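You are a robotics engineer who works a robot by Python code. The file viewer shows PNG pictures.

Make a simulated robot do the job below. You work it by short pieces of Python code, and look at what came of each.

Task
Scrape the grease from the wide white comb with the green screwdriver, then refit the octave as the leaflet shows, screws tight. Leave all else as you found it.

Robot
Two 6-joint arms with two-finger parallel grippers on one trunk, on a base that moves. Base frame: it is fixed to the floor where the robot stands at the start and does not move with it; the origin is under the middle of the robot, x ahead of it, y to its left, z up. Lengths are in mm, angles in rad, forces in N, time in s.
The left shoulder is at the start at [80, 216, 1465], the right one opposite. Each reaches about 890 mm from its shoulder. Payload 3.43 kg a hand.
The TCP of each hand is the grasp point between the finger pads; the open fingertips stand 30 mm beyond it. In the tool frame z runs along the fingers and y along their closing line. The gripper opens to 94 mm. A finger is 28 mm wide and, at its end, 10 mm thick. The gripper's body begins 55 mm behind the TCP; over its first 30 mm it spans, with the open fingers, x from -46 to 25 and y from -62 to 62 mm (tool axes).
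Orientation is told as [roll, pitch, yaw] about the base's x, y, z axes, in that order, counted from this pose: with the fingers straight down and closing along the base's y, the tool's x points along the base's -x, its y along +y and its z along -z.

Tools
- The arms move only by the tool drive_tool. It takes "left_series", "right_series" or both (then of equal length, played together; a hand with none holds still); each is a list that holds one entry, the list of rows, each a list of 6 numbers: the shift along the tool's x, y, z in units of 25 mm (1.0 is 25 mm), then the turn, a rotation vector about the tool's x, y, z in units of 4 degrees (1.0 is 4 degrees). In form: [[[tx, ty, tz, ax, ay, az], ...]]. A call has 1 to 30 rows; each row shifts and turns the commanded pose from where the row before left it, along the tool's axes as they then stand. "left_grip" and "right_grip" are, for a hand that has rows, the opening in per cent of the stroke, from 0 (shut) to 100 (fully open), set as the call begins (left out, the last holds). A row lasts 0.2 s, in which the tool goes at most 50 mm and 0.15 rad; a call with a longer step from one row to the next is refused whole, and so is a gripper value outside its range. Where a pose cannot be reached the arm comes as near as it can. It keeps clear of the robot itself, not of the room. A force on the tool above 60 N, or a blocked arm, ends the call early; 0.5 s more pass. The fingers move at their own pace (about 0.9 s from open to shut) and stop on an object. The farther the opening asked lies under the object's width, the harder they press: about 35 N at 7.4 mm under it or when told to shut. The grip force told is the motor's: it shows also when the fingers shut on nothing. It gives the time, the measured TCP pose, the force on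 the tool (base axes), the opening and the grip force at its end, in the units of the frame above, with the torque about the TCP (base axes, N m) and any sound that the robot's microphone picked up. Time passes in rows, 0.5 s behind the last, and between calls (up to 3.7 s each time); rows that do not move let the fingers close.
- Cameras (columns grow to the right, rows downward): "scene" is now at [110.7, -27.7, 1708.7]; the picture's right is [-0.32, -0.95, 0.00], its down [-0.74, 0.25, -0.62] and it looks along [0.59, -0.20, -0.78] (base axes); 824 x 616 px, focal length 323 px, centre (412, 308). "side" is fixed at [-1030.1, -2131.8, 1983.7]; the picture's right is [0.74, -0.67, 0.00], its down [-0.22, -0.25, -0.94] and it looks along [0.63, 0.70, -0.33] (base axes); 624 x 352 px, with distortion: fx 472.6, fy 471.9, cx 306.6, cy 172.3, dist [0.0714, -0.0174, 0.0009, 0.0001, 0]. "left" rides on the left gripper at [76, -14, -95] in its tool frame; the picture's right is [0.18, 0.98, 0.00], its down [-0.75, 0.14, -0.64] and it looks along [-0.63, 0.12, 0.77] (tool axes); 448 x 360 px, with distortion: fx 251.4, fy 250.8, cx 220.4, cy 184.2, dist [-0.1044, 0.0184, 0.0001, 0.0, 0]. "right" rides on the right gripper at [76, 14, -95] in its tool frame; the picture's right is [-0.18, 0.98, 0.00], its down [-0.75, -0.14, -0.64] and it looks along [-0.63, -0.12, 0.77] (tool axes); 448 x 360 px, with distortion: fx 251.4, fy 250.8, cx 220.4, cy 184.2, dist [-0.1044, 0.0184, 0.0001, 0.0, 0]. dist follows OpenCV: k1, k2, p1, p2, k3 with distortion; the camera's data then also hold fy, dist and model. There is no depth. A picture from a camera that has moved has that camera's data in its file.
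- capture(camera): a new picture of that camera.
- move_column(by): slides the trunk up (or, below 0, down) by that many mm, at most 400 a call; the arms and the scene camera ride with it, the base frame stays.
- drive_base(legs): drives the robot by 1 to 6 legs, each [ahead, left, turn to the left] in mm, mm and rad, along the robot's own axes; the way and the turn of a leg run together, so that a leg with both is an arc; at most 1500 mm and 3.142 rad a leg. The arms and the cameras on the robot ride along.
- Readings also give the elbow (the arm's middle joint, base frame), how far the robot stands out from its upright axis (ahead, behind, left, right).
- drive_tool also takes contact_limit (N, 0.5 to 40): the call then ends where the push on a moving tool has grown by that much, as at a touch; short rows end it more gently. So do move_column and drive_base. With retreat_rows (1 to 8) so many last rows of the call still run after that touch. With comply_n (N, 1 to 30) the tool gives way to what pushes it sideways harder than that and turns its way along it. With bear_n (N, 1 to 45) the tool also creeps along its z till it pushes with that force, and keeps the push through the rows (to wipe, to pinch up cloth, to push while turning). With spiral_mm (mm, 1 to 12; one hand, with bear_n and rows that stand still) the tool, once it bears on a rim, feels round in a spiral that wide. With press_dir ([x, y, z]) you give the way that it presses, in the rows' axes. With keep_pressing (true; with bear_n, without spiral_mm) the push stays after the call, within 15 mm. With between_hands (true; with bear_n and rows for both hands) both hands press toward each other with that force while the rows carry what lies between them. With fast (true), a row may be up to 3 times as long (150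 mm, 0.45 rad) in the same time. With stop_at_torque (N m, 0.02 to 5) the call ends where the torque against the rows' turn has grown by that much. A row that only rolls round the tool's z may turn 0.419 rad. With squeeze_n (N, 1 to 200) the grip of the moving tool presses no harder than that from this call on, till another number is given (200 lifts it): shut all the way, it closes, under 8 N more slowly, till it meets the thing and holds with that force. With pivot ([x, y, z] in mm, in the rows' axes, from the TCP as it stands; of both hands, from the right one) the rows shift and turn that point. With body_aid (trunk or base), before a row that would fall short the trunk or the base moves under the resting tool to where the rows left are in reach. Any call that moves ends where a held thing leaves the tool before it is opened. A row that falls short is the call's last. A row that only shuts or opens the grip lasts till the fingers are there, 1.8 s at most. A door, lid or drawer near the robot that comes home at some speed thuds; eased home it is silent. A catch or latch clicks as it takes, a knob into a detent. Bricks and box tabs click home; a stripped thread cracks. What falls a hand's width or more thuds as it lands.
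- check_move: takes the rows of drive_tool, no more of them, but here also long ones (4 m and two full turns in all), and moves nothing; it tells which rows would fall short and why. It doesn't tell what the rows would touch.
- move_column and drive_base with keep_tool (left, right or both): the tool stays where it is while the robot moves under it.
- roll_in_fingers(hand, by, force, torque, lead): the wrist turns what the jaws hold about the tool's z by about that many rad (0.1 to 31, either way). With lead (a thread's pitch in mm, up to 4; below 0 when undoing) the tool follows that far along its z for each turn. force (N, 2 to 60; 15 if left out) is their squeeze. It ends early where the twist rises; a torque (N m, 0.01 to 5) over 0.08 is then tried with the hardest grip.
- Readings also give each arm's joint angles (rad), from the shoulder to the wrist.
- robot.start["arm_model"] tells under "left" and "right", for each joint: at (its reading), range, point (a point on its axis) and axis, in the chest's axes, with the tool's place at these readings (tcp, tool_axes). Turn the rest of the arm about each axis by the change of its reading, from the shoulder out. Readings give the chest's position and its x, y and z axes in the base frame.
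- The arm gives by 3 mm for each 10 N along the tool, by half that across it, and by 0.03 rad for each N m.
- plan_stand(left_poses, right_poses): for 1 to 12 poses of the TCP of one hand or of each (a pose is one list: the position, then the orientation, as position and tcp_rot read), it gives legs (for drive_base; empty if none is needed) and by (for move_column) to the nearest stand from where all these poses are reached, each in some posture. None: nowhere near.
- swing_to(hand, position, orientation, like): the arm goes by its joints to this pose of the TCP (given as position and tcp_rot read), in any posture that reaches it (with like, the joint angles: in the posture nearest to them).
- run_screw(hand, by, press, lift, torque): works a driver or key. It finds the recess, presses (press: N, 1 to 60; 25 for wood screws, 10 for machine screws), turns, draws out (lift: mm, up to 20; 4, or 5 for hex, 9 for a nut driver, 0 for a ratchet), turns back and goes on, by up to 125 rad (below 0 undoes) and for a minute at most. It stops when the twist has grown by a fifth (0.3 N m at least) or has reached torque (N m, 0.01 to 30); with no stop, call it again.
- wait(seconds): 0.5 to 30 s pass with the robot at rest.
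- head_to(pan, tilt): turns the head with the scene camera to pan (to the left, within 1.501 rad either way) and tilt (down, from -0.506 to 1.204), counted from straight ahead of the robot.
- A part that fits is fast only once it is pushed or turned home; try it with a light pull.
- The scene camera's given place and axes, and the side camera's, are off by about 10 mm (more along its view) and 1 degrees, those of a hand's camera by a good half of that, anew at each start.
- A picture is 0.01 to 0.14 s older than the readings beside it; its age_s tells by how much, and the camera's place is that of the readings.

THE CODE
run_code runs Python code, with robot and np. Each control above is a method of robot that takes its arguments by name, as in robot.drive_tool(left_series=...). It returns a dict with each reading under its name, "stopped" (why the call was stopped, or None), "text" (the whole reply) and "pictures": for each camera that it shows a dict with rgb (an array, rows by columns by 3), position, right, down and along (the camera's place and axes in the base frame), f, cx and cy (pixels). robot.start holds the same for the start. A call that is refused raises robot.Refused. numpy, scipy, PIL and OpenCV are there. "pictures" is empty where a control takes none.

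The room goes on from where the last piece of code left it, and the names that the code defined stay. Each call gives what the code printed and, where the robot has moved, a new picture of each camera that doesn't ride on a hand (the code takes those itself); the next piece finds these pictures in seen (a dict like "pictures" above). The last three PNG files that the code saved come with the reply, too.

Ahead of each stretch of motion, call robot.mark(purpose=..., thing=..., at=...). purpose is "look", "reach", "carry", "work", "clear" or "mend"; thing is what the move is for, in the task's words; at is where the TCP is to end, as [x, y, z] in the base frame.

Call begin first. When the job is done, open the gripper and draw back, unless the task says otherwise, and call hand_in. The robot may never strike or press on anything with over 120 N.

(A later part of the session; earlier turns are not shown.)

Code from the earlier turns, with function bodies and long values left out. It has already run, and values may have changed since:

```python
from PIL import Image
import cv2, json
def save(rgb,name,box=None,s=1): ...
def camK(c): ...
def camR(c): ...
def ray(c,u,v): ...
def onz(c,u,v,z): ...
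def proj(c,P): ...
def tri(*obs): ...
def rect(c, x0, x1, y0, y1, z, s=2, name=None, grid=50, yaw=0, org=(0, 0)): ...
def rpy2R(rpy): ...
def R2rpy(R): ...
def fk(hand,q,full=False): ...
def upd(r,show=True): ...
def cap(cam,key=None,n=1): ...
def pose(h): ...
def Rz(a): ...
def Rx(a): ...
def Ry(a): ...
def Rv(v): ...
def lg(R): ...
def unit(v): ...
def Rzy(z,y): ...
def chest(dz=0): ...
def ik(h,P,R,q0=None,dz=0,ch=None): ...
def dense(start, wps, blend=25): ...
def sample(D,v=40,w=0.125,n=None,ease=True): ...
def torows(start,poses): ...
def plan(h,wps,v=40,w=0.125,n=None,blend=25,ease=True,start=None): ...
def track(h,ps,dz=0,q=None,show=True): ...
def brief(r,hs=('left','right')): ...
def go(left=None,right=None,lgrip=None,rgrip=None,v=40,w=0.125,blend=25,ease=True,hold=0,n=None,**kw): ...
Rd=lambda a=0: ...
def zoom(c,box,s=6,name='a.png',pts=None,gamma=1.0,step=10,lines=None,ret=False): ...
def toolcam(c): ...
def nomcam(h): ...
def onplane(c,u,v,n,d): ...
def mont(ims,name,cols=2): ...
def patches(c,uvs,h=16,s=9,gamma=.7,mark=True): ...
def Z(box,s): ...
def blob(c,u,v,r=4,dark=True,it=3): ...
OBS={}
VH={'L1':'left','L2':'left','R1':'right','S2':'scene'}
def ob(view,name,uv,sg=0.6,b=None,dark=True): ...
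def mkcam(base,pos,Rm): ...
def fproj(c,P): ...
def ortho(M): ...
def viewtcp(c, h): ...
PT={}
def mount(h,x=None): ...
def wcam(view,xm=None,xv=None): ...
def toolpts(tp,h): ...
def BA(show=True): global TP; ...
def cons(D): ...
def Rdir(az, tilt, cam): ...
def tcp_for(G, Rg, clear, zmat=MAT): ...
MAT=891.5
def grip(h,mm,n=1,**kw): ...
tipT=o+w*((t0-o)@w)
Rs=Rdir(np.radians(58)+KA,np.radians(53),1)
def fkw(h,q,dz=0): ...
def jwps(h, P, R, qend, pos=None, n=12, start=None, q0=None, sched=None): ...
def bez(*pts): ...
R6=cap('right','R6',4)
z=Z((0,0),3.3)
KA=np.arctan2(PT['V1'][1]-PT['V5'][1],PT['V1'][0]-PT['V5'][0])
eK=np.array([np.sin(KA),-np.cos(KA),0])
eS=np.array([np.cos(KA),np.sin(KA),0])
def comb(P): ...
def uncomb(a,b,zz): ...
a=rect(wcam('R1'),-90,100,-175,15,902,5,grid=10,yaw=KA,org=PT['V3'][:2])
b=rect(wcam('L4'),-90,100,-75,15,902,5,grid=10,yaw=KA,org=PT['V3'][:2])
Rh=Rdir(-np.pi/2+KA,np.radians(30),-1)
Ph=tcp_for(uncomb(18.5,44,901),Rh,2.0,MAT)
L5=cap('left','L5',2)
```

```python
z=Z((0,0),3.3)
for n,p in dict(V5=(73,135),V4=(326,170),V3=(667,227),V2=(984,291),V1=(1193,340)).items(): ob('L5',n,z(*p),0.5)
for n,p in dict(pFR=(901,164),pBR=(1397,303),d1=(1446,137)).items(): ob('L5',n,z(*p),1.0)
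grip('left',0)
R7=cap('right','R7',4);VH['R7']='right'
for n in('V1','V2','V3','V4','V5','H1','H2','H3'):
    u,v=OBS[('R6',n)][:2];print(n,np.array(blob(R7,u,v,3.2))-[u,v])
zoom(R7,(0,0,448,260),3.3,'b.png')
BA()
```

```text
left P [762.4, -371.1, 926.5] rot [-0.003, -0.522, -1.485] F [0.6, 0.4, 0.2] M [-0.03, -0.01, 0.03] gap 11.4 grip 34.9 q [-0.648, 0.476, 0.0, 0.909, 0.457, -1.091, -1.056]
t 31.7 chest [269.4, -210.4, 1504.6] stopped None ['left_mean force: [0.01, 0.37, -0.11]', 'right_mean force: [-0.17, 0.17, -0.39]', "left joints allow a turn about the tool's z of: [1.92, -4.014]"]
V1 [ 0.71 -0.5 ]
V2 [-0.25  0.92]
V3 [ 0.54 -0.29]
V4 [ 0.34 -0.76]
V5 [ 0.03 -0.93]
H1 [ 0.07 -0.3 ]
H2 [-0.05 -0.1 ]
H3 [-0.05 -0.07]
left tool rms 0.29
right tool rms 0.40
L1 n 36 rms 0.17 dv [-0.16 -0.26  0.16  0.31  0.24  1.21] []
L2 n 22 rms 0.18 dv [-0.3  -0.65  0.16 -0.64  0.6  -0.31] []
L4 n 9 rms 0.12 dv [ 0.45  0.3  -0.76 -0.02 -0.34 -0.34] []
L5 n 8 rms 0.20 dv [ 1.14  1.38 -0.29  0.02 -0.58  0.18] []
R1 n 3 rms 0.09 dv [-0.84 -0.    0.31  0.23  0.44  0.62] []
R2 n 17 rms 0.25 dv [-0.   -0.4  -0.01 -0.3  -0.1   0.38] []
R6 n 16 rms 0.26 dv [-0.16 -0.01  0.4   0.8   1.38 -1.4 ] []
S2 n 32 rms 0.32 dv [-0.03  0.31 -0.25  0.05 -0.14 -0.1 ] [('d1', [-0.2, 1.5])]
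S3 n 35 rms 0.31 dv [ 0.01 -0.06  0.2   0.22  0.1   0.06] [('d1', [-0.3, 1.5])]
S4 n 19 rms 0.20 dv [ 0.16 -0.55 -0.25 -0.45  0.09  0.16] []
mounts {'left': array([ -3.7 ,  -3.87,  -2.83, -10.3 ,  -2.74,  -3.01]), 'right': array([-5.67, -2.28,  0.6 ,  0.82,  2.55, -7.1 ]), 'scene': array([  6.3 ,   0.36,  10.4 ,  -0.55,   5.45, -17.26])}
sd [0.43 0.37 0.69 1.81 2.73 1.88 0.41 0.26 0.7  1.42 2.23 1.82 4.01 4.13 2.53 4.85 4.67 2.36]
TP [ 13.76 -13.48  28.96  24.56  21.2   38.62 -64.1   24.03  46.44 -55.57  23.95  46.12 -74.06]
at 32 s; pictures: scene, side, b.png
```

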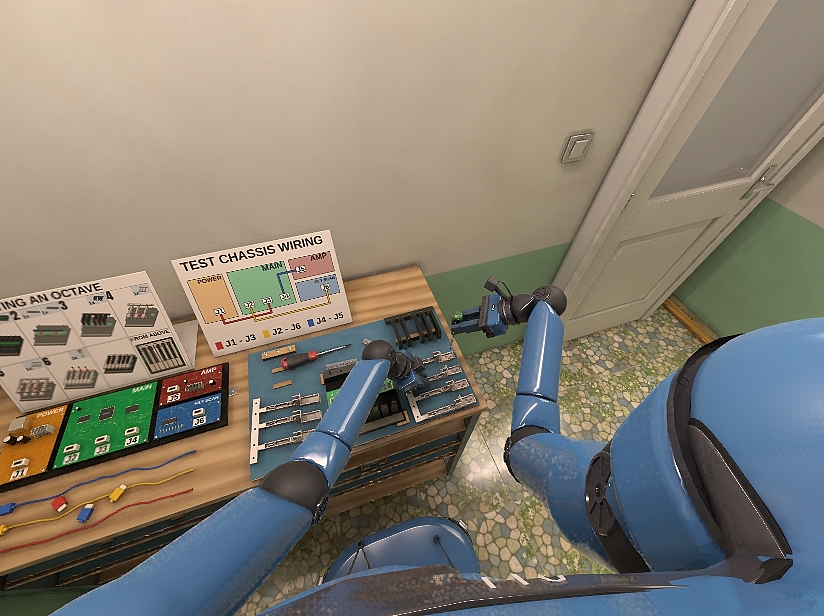

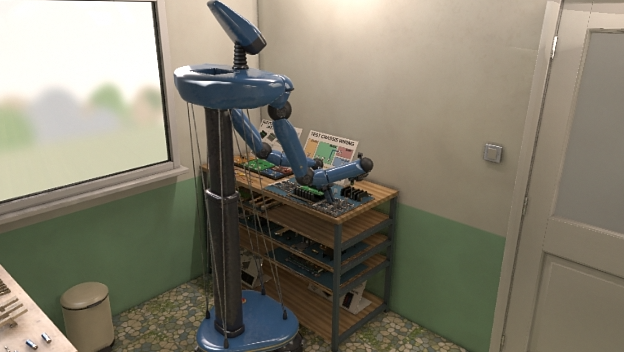

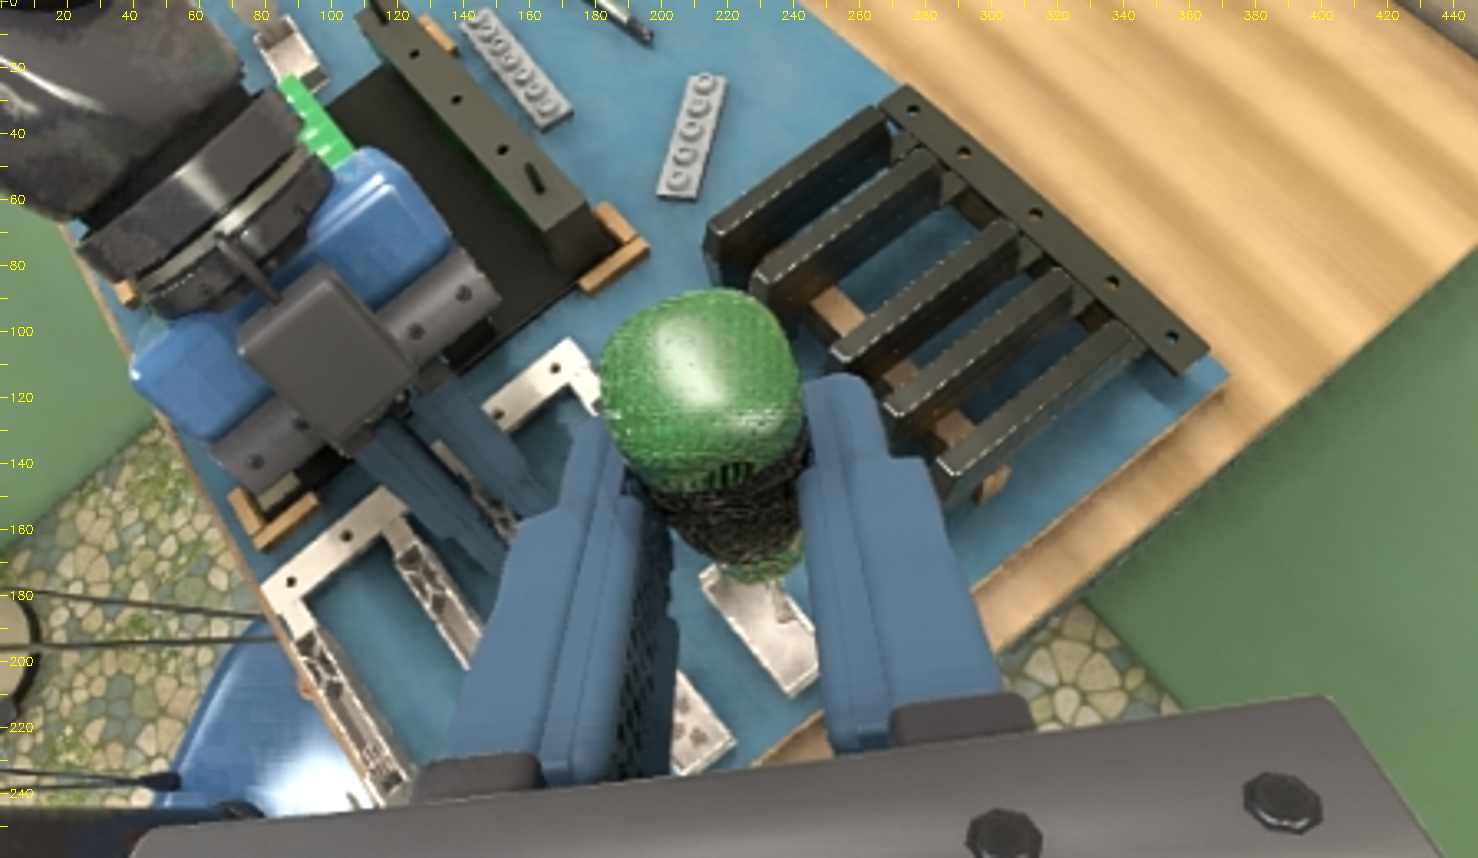

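```python
EST={}
def setest(h,PR): EST[h]=(np.array(PR[0],float),np.array(PR[1],float))
def mv(left=None,right=None,lgrip=None,rgrip=None,v=40,w=0.125,blend=25,ease=True,hold=0,pre=0,n=None,k=0.25,check=True,**kw):
    # like go, but rows start from my own estimate of the commanded pose
    pl={h:wp for h,wp in(('left',left),('right',right)) if wp is not None}
    if n is None: n=max(len(plan(h,wp,v,w,None,blend,ease,EST[h])[0]) for h,wp in pl.items())
    args={}
    for h,wp in pl.items():
        rows,ps=plan(h,wp,v,w,n,blend,ease,EST[h])
        if check:
            q,e,m=track(h,ps,show=False)
            if e>1.5: print('NOT MOVED: ik',h,e,q);raise RuntimeError('reach')
        args[h+'_series']=[[[0.]*6]*pre+rows+[[0.]*6]*hold]
    if lgrip is not None: args['left_grip']=float(np.clip(lgrip/0.94,0,100))
    if rgrip is not None: args['right_grip']=float(np.clip(rgrip/0.94,0,100))
    r=robot.drive_tool(**args,**kw);upd(r,False);brief(r,pl.keys())
    for h,wp in pl.items():
        P,R=pose(h);Pt_,Rt_=np.array(wp[-1][0],float),wp[-1][1];d=P-Pt_;dr=lg(R@Rt_.T)
        print(' miss',h,d,np.degrees(dr))
        kk=1.0 if (r['stopped'] or 'bear_n' in kw or 'comply_n' in kw or np.linalg.norm(d)>4.5) else k
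        EST[h]=(Pt_+kk*d,Rv(kk*dr)@Rt_)
    return r
setest('right',wcam('R6')['T']);setest('left',wcam('L5')['T'])
o,w=ray(mount('right'),237.7,187.8);tipT=o+w*((tipT-o)@w);print(tipT)
def tipnow(): return EST['right'][0]+EST['right'][1]@tipT
print(comb(tipnow()))
S5=cap('scene','S5',6)
CUP=[70.2+0.7,23.4+0.7,-23.4+0.7,-70.2+0.7]
def tp(a,b,zz): return (uncomb(a,b,zz)-Rs@tipT,Rs)
robot.mark(purpose='work',thing='the grease on the wide white comb',at=tp(CUP[0]+2.4,155,897)[0].tolist())
mv(right=[tp(CUP[0]+2.4,155,912),tp(CUP[0]+2.4,155,897.5)],v=12,blend=5,contact_limit=3)
R8=cap('right','R8',4);VH['R8']='right'
mont([zoom(R8,(190,150,270,240),9,ret=True,gamma=1.5),zoom(S5,(425,340,490,415),11,ret=True)],'a.png')
```

```text
[-101.66   -1.13  106.22]
[ 73.35 150.1  933.43]
right P [816.9, -505.9, 1040.8] rot [-0.007, 0.923, -2.051] F [-0.3, -0.1, -0.1] M [0.02, 0.04, 0.02] gap 25.6 grip 34.9 q [0.607, 0.25, 0.0, 1.447, 0.934, -1.702, 1.634]
t 33.7 chest [269.3, -210.4, 1504.6] stopped None ["right joints allow a turn about the tool's z of: [1.222, -4.538]"]
 miss right [-0.2  -0.61 -1.81] [0.01 0.27 0.28]
at 34 s; pictures: scene, side, a.png
```

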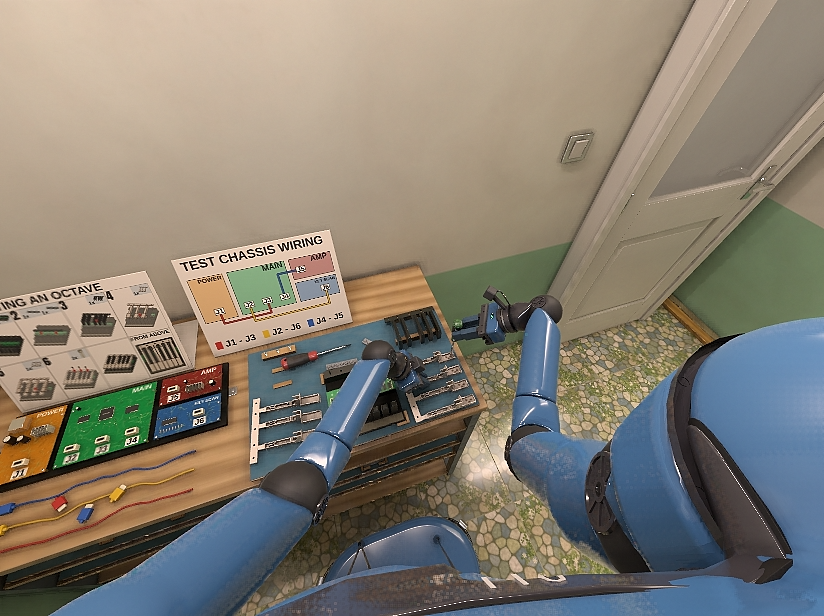

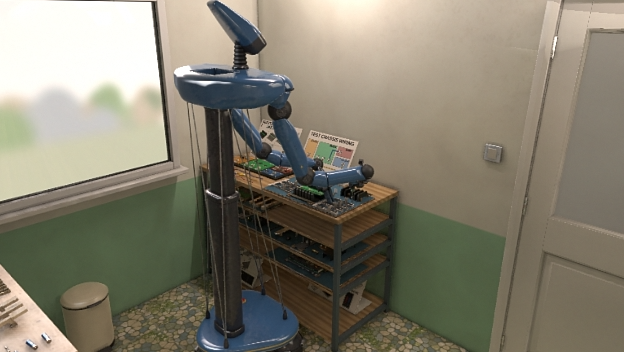

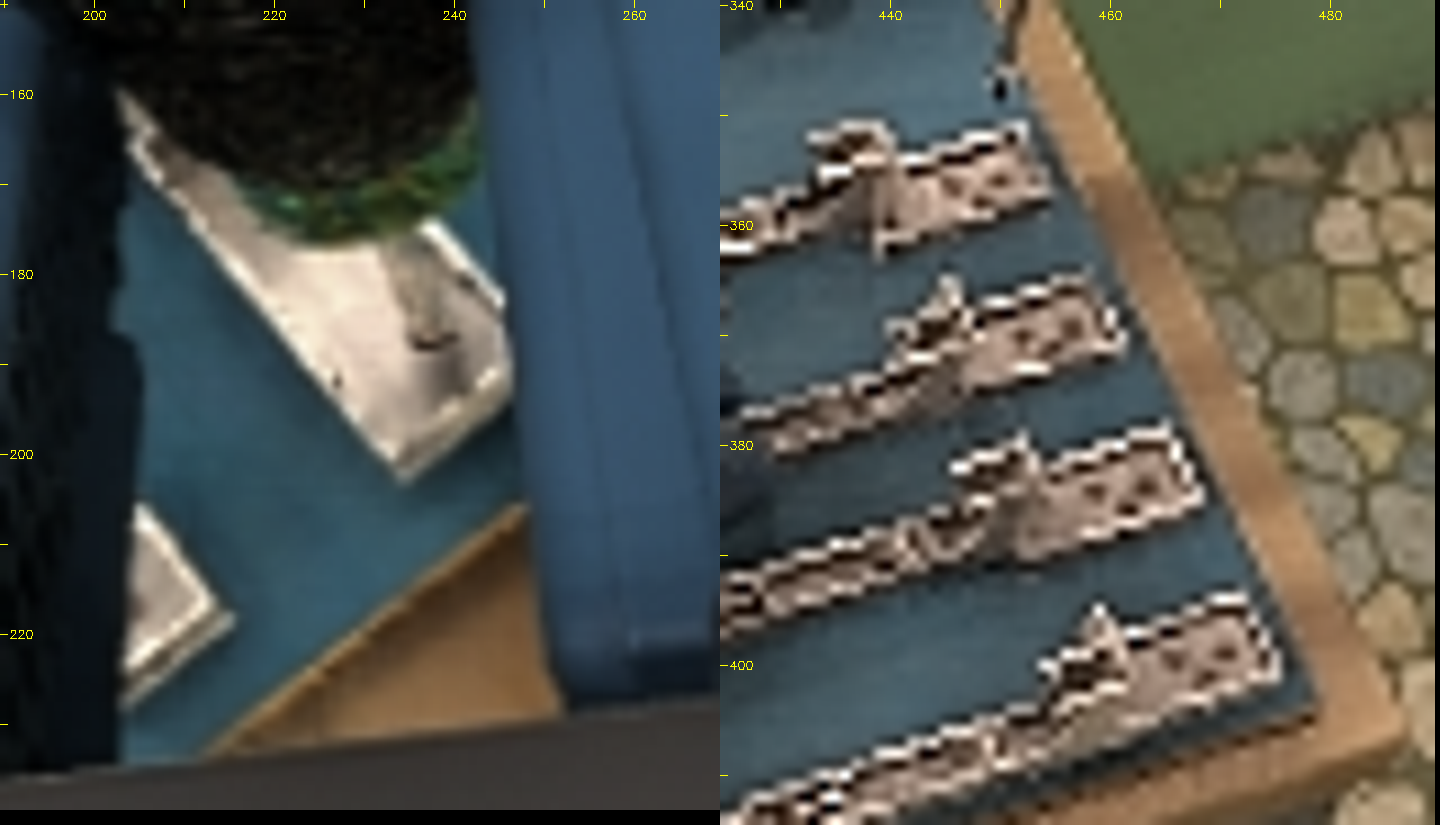

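```python
def scrape(ci,pts,F=4,step=4.5,pre=2):
    # pts: (lateral offset, b) of the blade; rows stay level, the push comes from bear_n
    P0,R0_=EST['right'];c0=comb(P0+R0_@tipT);cur=c0[:2];ps=[]
    for da,b in pts:
        t=np.array([CUP[ci]+da,b]);n=max(1,int(np.ceil(np.linalg.norm(t-cur)/step)))
        for s in np.linspace(0,1,n+1)[1:]:
            x=cur+(t-cur)*s;ps.append((uncomb(x[0],x[1],c0[2])-R0_@tipT,R0_))
        cur=t
    rows=[[0.]*6]*pre+torows((P0,R0_),ps);print('rows',len(rows))
    r=robot.drive_tool(right_series=[rows],bear_n=F,press_dir=(R0_.T@np.array([0,0,-1.])).tolist());upd(r,False);brief(r,['right'])
    P,R=pose('right');Pt_=ps[-1][0].copy();Pt_[2]=P[2];d=P-Pt_;print(' miss',d,'tip',comb(P+R@tipT))
    EST['right']=(Pt_+(0.25 if not r['stopped'] else 1)*d,R0_)
    return r
scrape(0,[(2.4,156.5),(2.4,138),(-3.2,142),(-3.2,153),(-3.2,141)])
R9=cap('right','R9',4);S6=cap('scene','S6',6)
mont([zoom(R9,(190,150,270,240),9,ret=True,gamma=1.5),zoom(S6,(425,340,490,415),11,ret=True)],'a.png')
```

```text
rows 16
right P [809.6, -492.7, 1038.6] rot [0.004, 0.918, -2.044] F [-0.3, -2.5, 4.0] M [-0.27, 0.05, -0.01] gap 25.6 grip 34.7 q [0.588, 0.213, 0.0, 1.492, 0.929, -1.688, 1.649]
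t 37.3 chest [268.7, -210.3, 1504.6] stopped None ["right joints allow a turn about the tool's z of: [1.222, -4.538]"]
 miss [-0.92 -0.87  0.  ] tip [ 66.59 142.83 893.32]
at 37 s; pictures: scene, side, a.png
```

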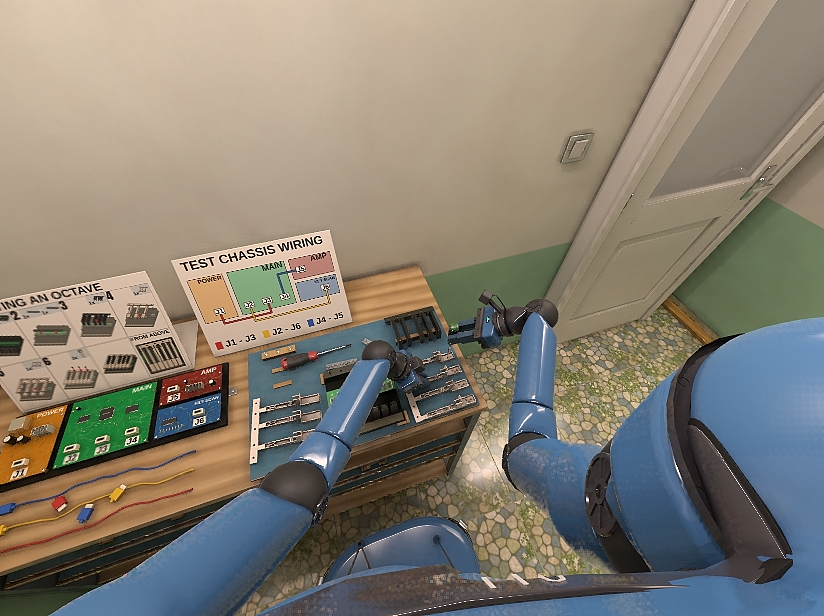

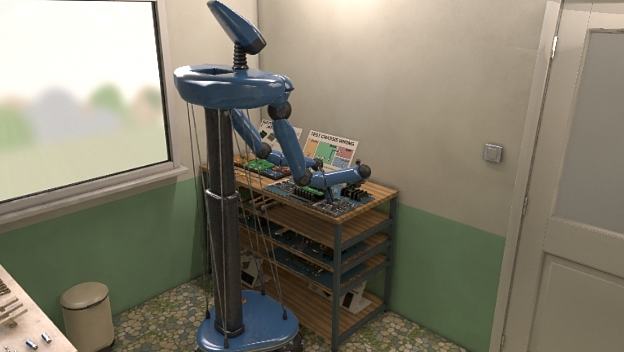

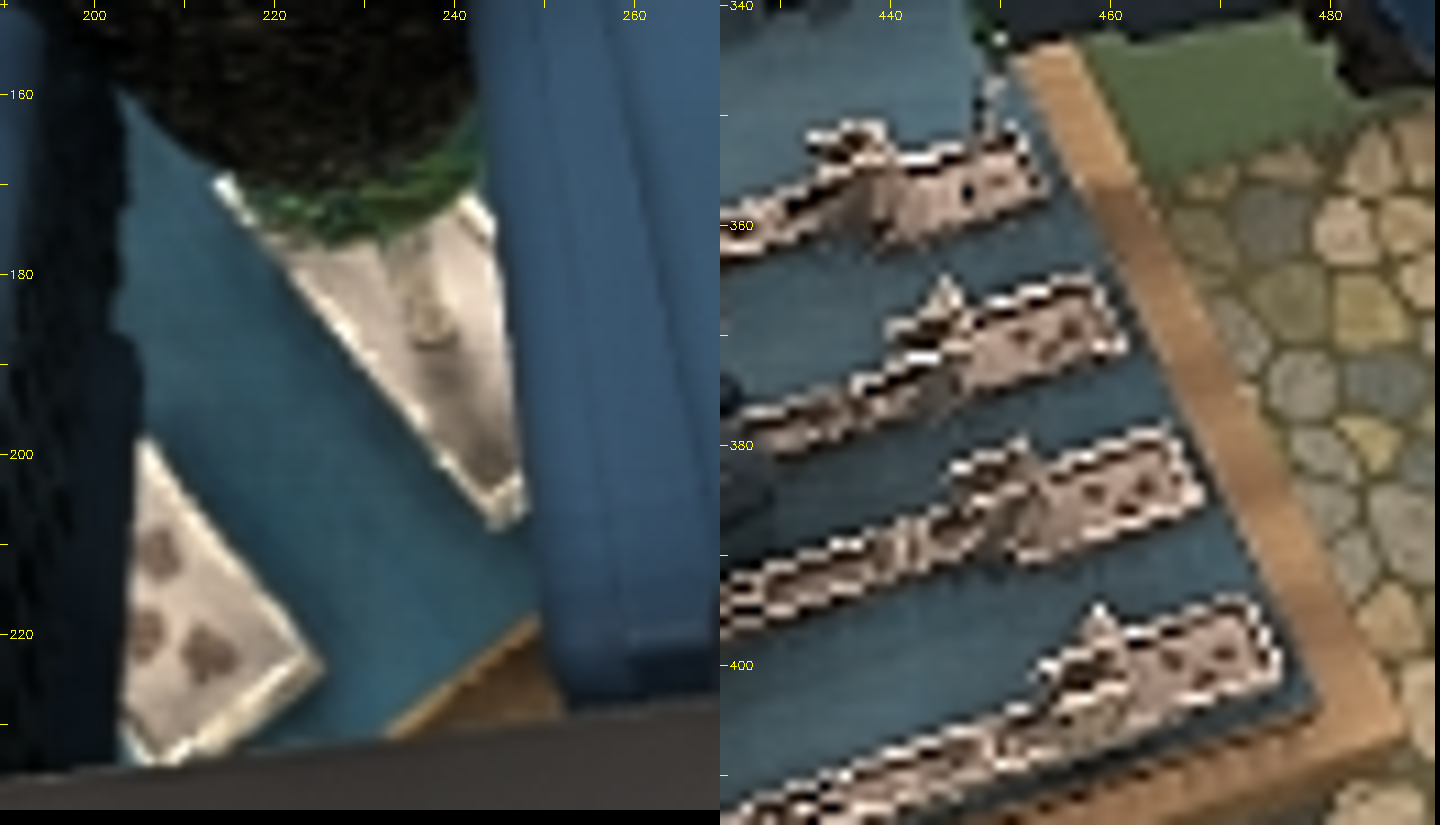

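```python
VH['S5']=VH['S6']='scene';VH['R9']='right'
def cupview(view,s=7,zz=893.5,lo=0,hi=255):
    im=rect(wcam(view),-88,88,-170,-110,zz,s,grid=0,yaw=KA,org=PT['V3'][:2]).astype(float)
    im=np.ascontiguousarray(np.clip((im-lo)/(hi-lo)*255,0,255).astype(np.uint8))
    return im
ims=[cupview(v) for v in('S5','S6','R9')]
for im in ims[1:2]:
    for c_ in CUP:
        for da,b in((3.6,142),(-3.2,147.8),(1.3,154.6)):
            cv2.circle(im,(int((b-110)*7),int((88-c_-da)*7)),24,(0,255,0),1)
mont(ims,'a.png',3)
```

```text
at 37 s; pictures: a.png
```

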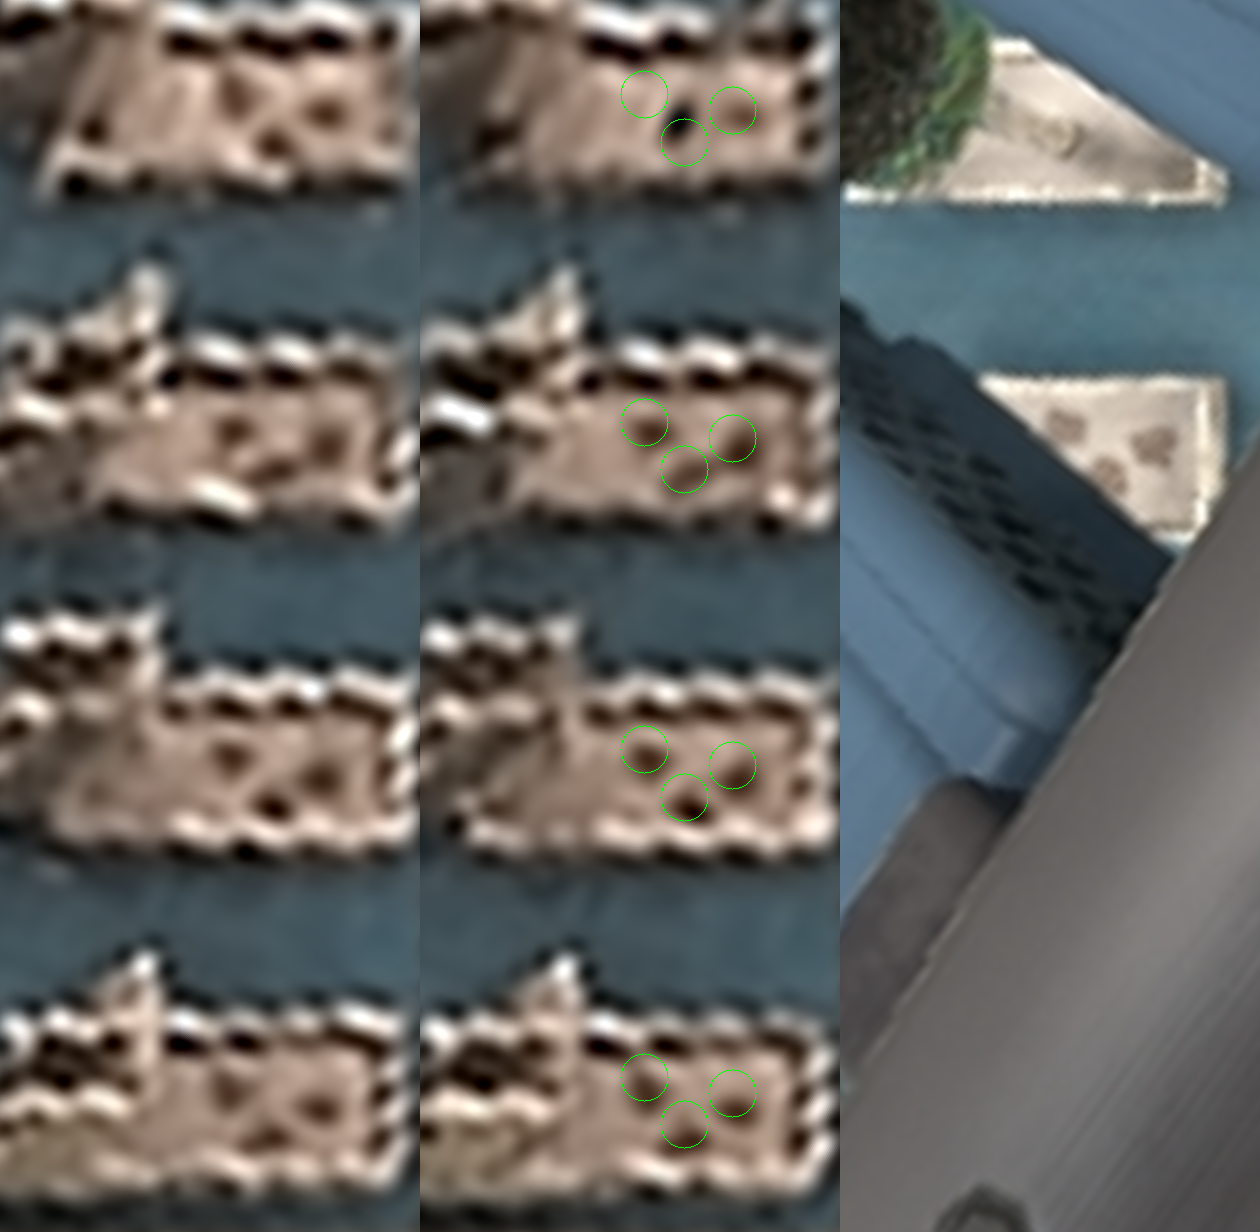

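```python
scrape(0,[(1.3,150),(1.3,158),(1.3,149),(1.3,158),(1.3,150)],pre=0)
def hop(ci,da=1.3,b=155,z1=896):
    P0,R0_=EST['right'];c0=comb(P0+R0_@tipT)
    return mv(right=[tp(c0[0],c0[1],916),tp(CUP[ci]+da,b,916),tp(CUP[ci]+da,b,z1)],v=14,blend=7)
robot.mark(purpose='work',thing='the grease on the wide white comb',at=tp(CUP[1]+1.3,155,896)[0].tolist())
hop(1)
R10=cap('right','R10',4);S7=cap('scene','S7',6);VH['S7']='scene';VH['R10']='right'
mont([cupview(v) for v in('S5','S7','R10')],'a.png',3)
```

```text
rows 11
right P [815.1, -501.6, 1039.2] rot [0.004, 0.92, -2.053] F [-0.4, -3.0, 3.8] M [-0.34, 0.05, -0.05] gap 25.6 grip 34.9 q [0.6, 0.236, 0.0, 1.461, 0.927, -1.686, 1.639]
t 39.9 chest [267.0, -211.1, 1504.3] stopped None ["right joints allow a turn about the tool's z of: [1.222, -4.538]"]
 miss [-0.67 -1.18  0.  ] tip [ 71.65 152.03 893.97]
right P [769.6, -507.4, 1039.9] rot [-0.008, 0.926, -2.059] F [-1.1, -0.5, -0.3] M [0.01, 0.04, -0.02] gap 25.6 grip 35.0 q [0.674, 0.134, 0.0, 1.59, 0.942, -1.768, 1.623]
t 41.9 chest [267.4, -210.9, 1504.3] stopped None ["right joints allow a turn about the tool's z of: [1.396, -4.538]"]
 miss right [ 0.23  1.97 -1.21] [ 0.18  0.22 -0.13]
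at 42 s; pictures: scene, side, a.png
```

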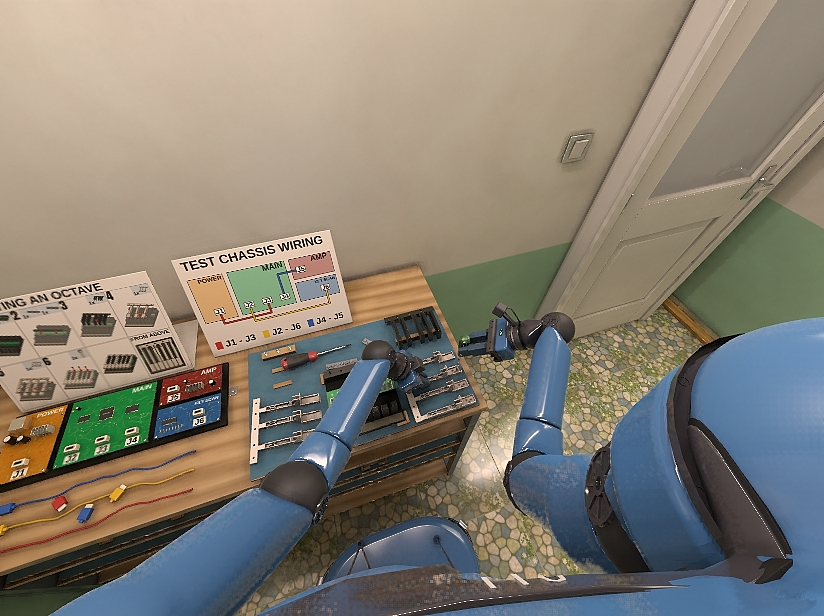

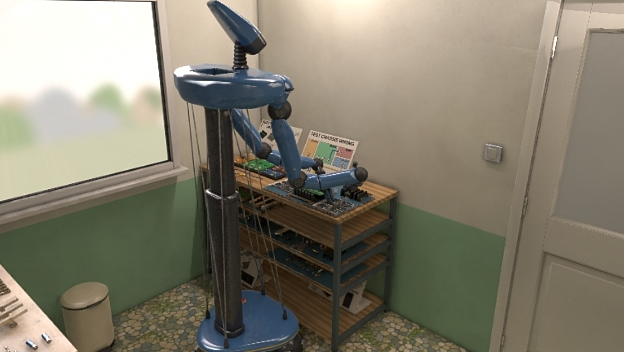

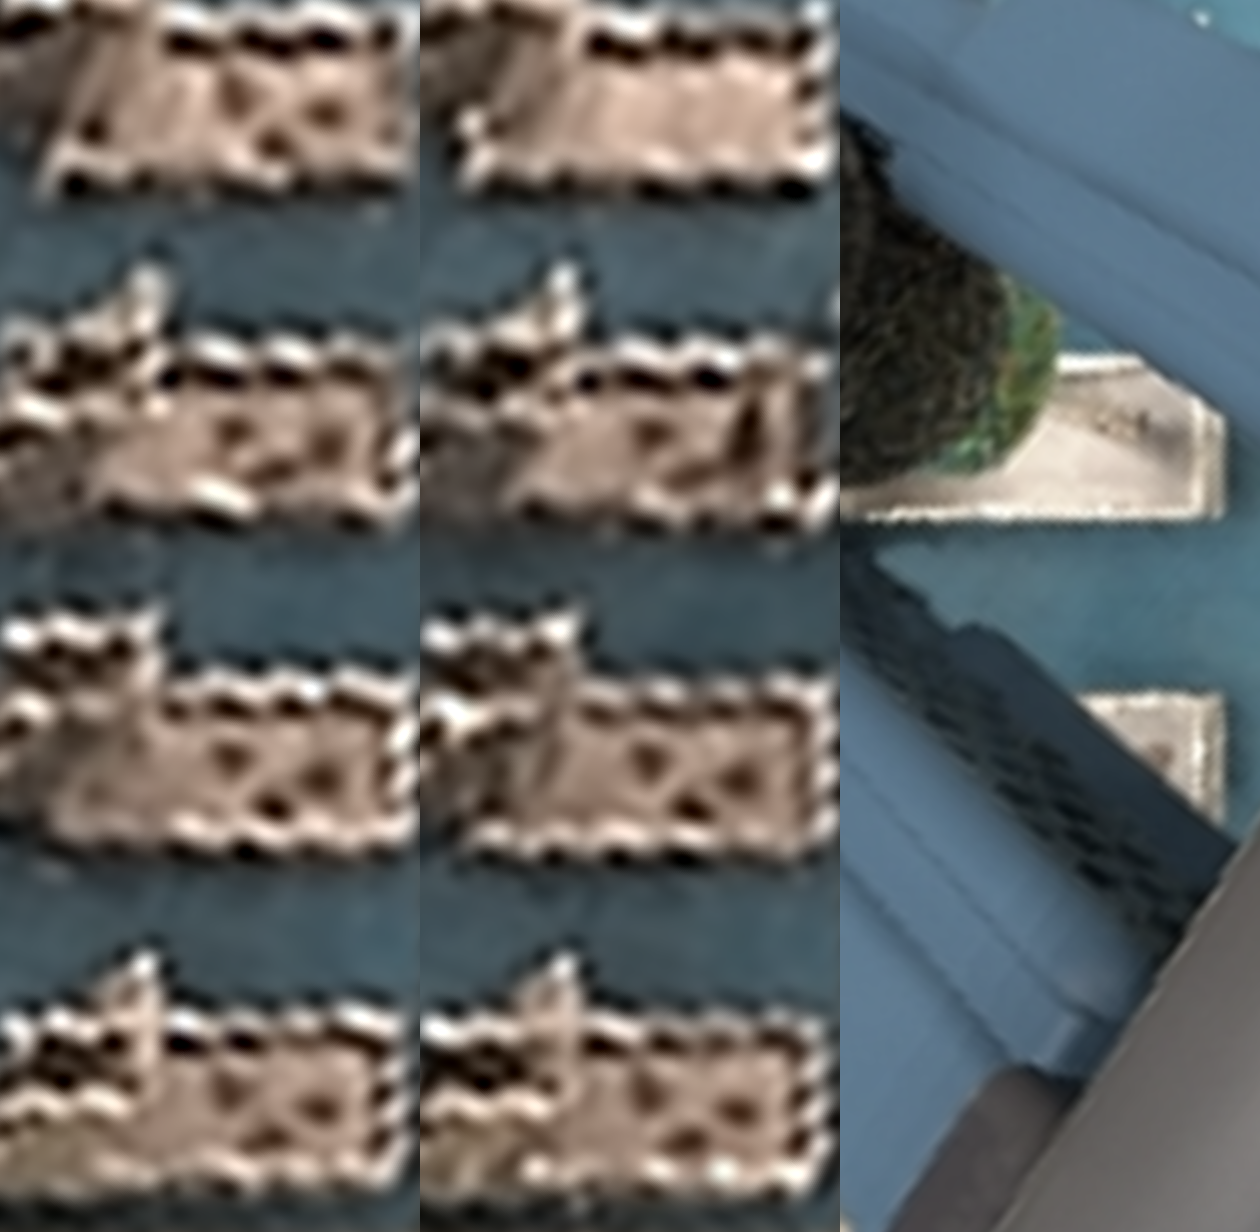

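```python
PAT=[(1.3,158),(1.3,149),(1.3,158),(2.0,148),(3.3,138),(3.3,146),(3.3,138),(-3.2,143),(-3.2,153),(-3.2,143),(-2.5,151)]
scrape(1,PAT,step=5.2)
robot.mark(purpose='work',thing='the grease on the wide white comb',at=tp(CUP[2]+1.3,155,896)[0].tolist())
hop(2,z1=895.5)
R11=cap('right','R11',4);S8=cap('scene','S8',6);VH['S8']='scene';VH['R11']='right'
mont([cupview(v) for v in('S5','S8','R11')],'a.png',3)
```

```text
rows 23
right P [764.3, -503.1, 1038.7] rot [-0.018, 0.941, -2.065] F [-1.2, 1.5, 3.3] M [0.37, 0.04, 0.04] gap 25.6 grip 35.4 q [0.675, 0.122, 0.0, 1.599, 0.955, -1.772, 1.625]
t 47.0 chest [267.2, -210.3, 1503.5] stopped None ["right joints allow a turn about the tool's z of: [1.396, -4.538]"]
 miss [-1.07  2.72  0.  ] tip [ 20.83 145.53 894.  ]
right P [721.0, -512.7, 1039.0] rot [-0.002, 0.93, -2.054] F [0.4, -0.2, -0.3] M [0.01, 0.01, -0.02] gap 25.6 grip 35.6 q [0.759, 0.04, 0.0, 1.709, 0.949, -1.847, 1.588]
t 48.9 chest [267.6, -210.8, 1503.5] stopped None ["right joints allow a turn about the tool's z of: [1.396, -4.538]"]
 miss right [-1.74  0.66 -1.61] [ 0.28 -0.07 -0.12]
at 49 s; pictures: scene, side, a.png
```

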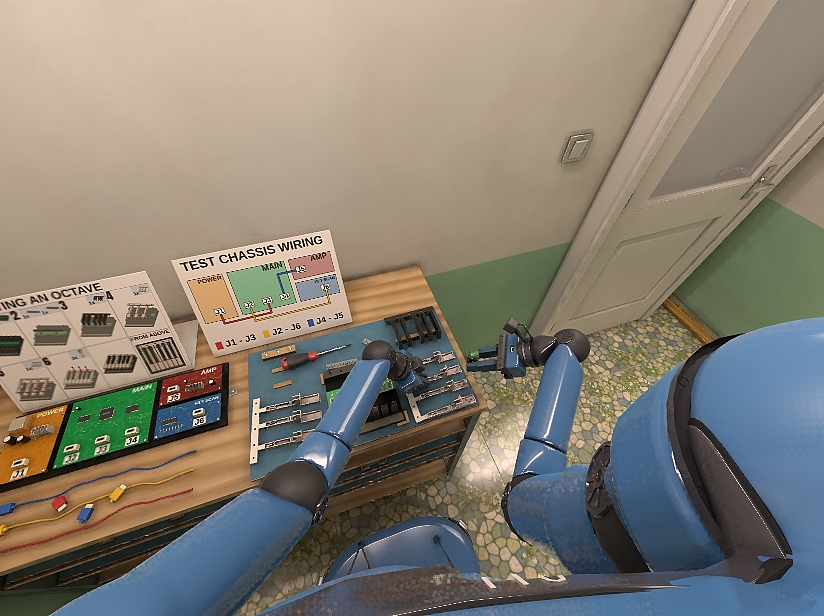

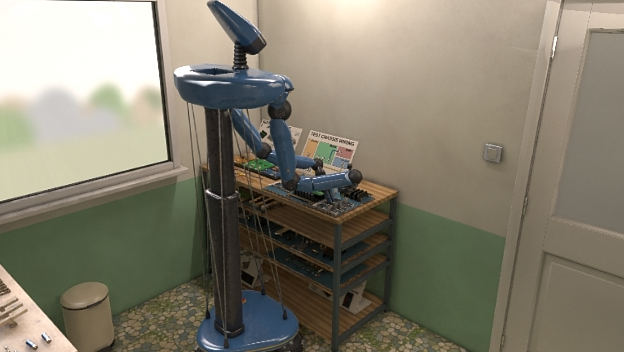

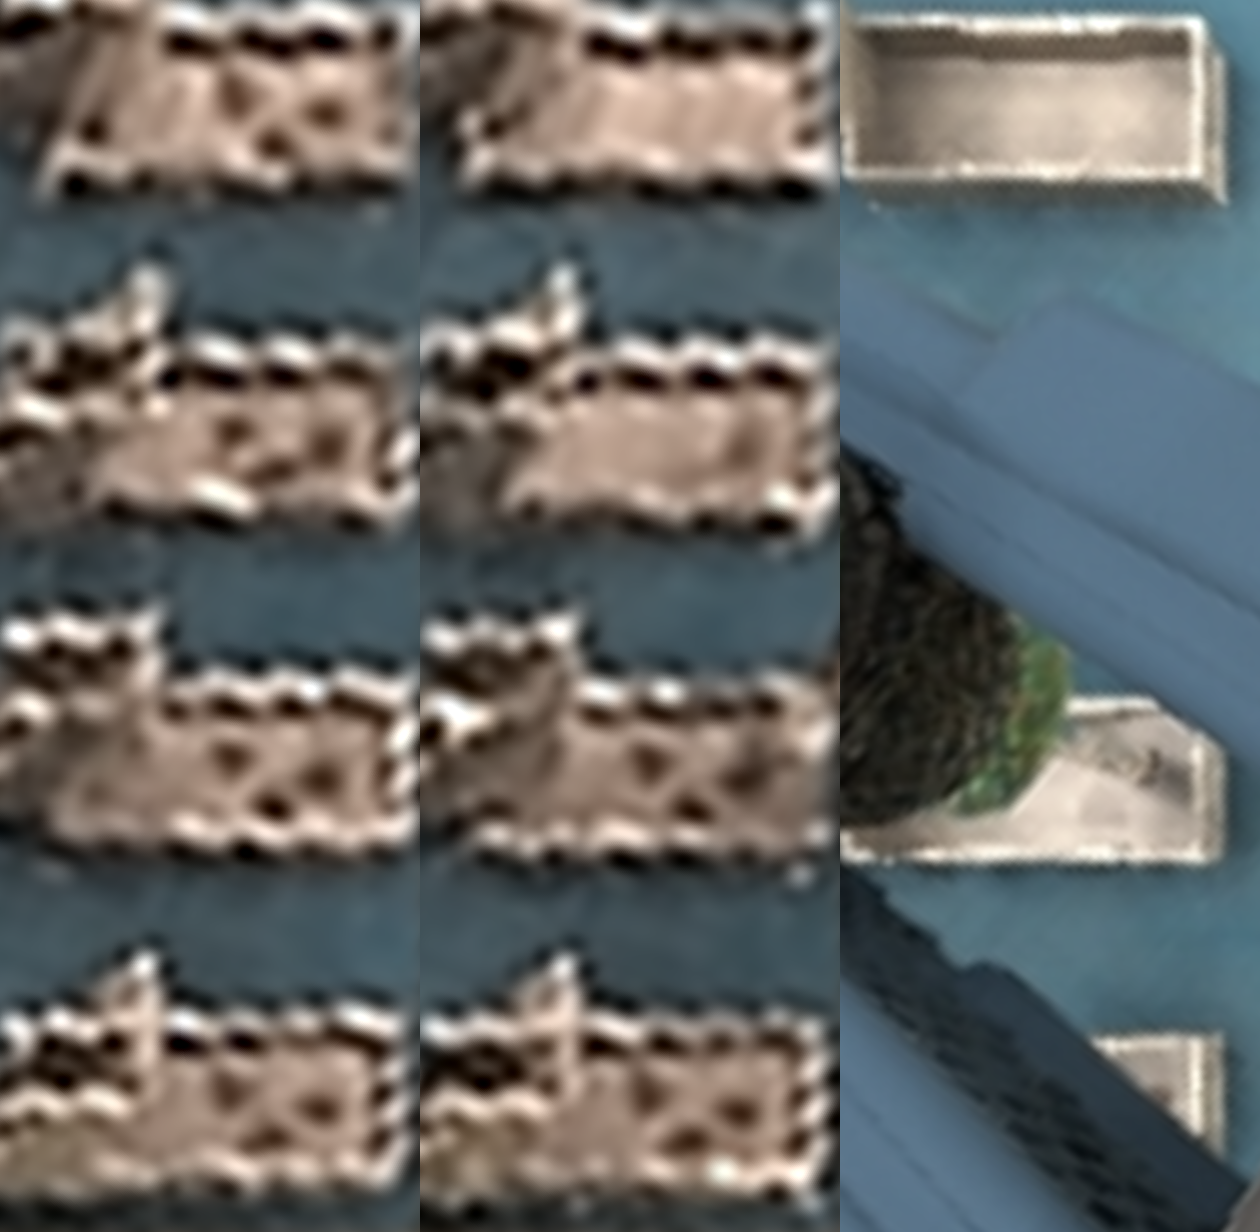

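```python
PAT=[(1.3,158),(1.3,158.01),(1.3,158.02),(1.3,148),(1.3,161),(1.3,148),(1.3,161),(2.0,148),(3.3,136),(3.3,148),(2.5,137),(-3.2,143),(-3.2,156),(-3.2,143)]
scrape(2,PAT,step=6.6,pre=0)
robot.mark(purpose='work',thing='the grease on the wide white comb',at=tp(CUP[3]+1.3,157,896)[0].tolist())
hop(3,b=156,z1=895.5)
R12=cap('right','R12',4);S9=cap('scene','S9',6);VH['S9']='scene';VH['R12']='right'
mont([cupview(v) for v in('S5','S9','R12')],'a.png',3)
```

```text
rows 25
right P [715.5, -503.0, 1039.6] rot [0.015, 0.918, -2.042] F [-0.6, -2.2, 3.5] M [-0.33, -0.02, 0.0] gap 25.5 grip 34.4 q [0.744, 0.009, 0.0, 1.745, 0.942, -1.833, 1.593]
t 54.2 chest [267.1, -210.6, 1503.5] stopped None ["right joints allow a turn about the tool's z of: [1.396, -4.538]"]
 miss [-1.68 -1.04  0.  ] tip [-27.09 145.67 894.32]
right P [675.5, -516.6, 1040.4] rot [-0.002, 0.931, -2.052] F [-0.3, -0.2, 2.7] M [0.09, -0.02, -0.04] gap 25.5 grip 35.3 q [0.855, -0.044, 0.0, 1.798, 0.953, -1.929, 1.536]
t 56.1 chest [267.4, -210.7, 1503.6] stopped None ["right joints allow a turn about the tool's z of: [1.396, -4.538]"]
 miss right [-0.7   1.75 -0.21] [ 0.34 -0.1  -0.01]
at 56 s; pictures: scene, side, a.png
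```

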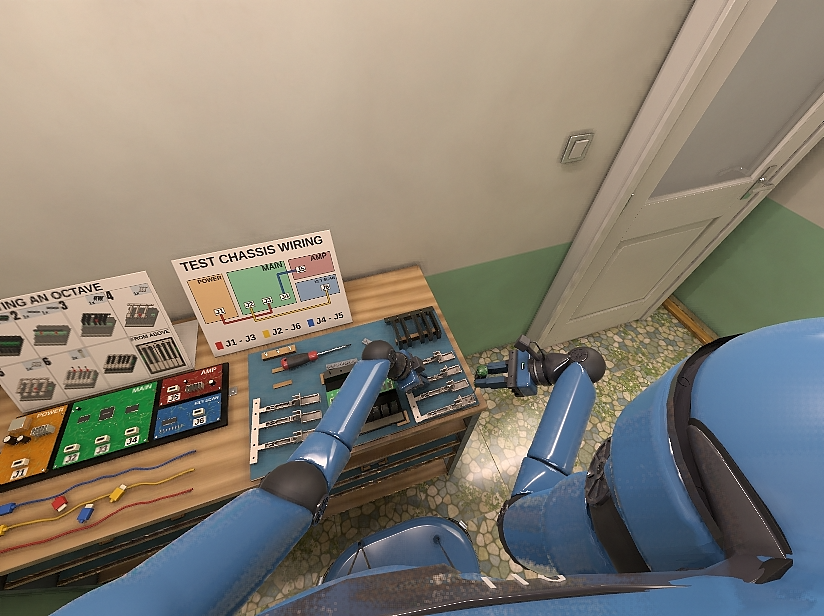

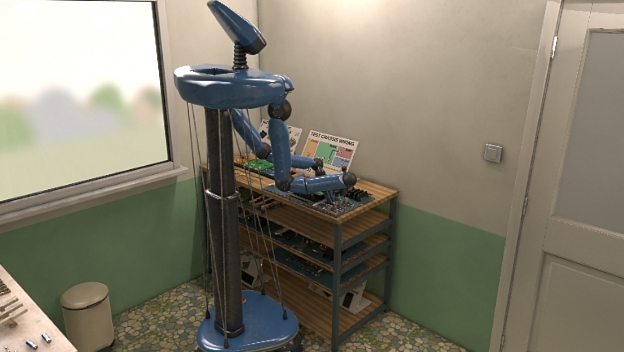

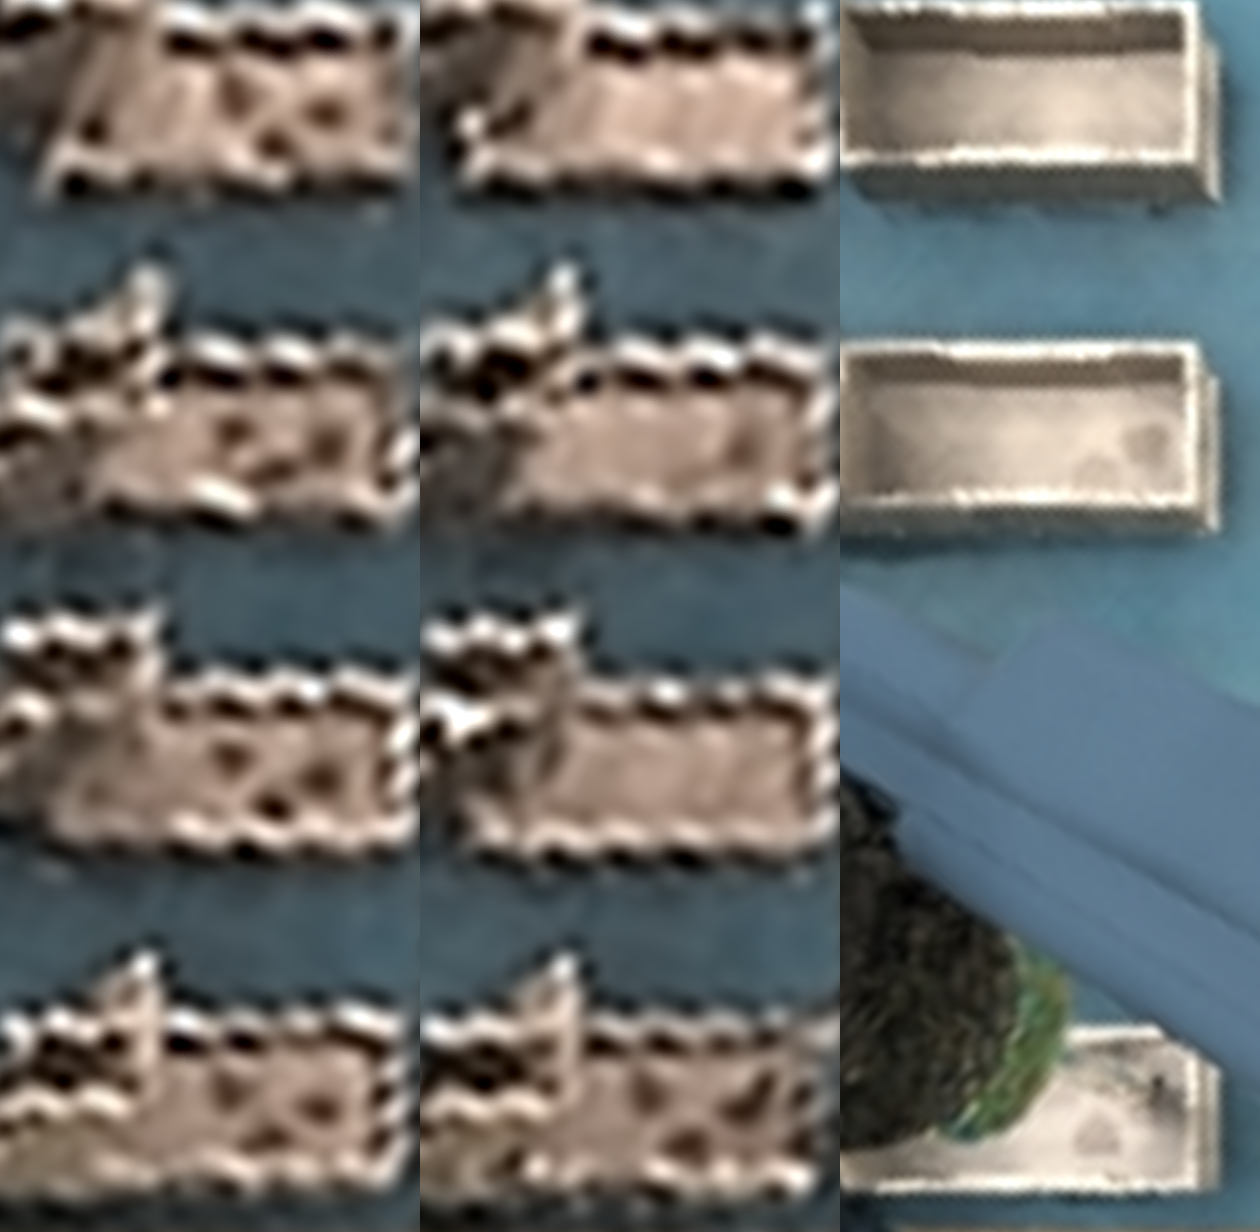

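```python
CUP=[c_-1.5 for c_ in CUP]
PAT=[(1.3,158),(1.3,158.01),(1.3,148),(1.3,161),(1.3,148),(1.3,161),(2.0,148),(3.3,136),(3.3,148),(2.5,137),(-3.2,143),(-3.2,156),(-3.2,143),(-3.2,156),(-3.2,143)]
scrape(3,PAT,step=6.6,pre=0)
S10=cap('scene','S10',6);VH['S10']='scene'
robot.mark(purpose='work',thing='the grease on the wide white comb',at=tp(CUP[1]+1.3,157,896)[0].tolist())
hop(1,b=157,z1=896)
R13=cap('right','R13',4);S11=cap('scene','S11',6);VH['S11']='scene';VH['R13']='right'
mont([cupview(v) for v in('S10','S11','R13')],'a.png',3)
```

```text
rows 28
right P [669.6, -506.4, 1040.2] rot [0.013, 0.92, -2.044] F [0.3, -2.5, 3.8] M [-0.32, -0.05, -0.04] gap 25.5 grip 35.2 q [0.846, -0.082, 0.0, 1.843, 0.944, -1.918, 1.538]
t 62.1 chest [267.2, -210.6, 1503.5] stopped None ["right joints allow a turn about the tool's z of: [1.396, -4.538]"]
 miss [ 0.55 -0.28  0.  ] tip [-73.1  144.81 894.96]
right P [767.7, -511.6, 1039.8] rot [-0.006, 0.929, -2.054] F [0.8, 0.4, -0.3] M [0.04, -0.04, 0.01] gap 25.5 grip 34.6 q [0.681, 0.136, 0.0, 1.588, 0.942, -1.773, 1.616]
t 64.6 chest [267.4, -210.8, 1503.5] stopped None ["right joints allow a turn about the tool's z of: [1.396, -4.538]"]
 miss right [-0.35 -0.11 -1.31] [0.3  0.08 0.06]
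at 65 s; pictures: scene, side, a.png
```

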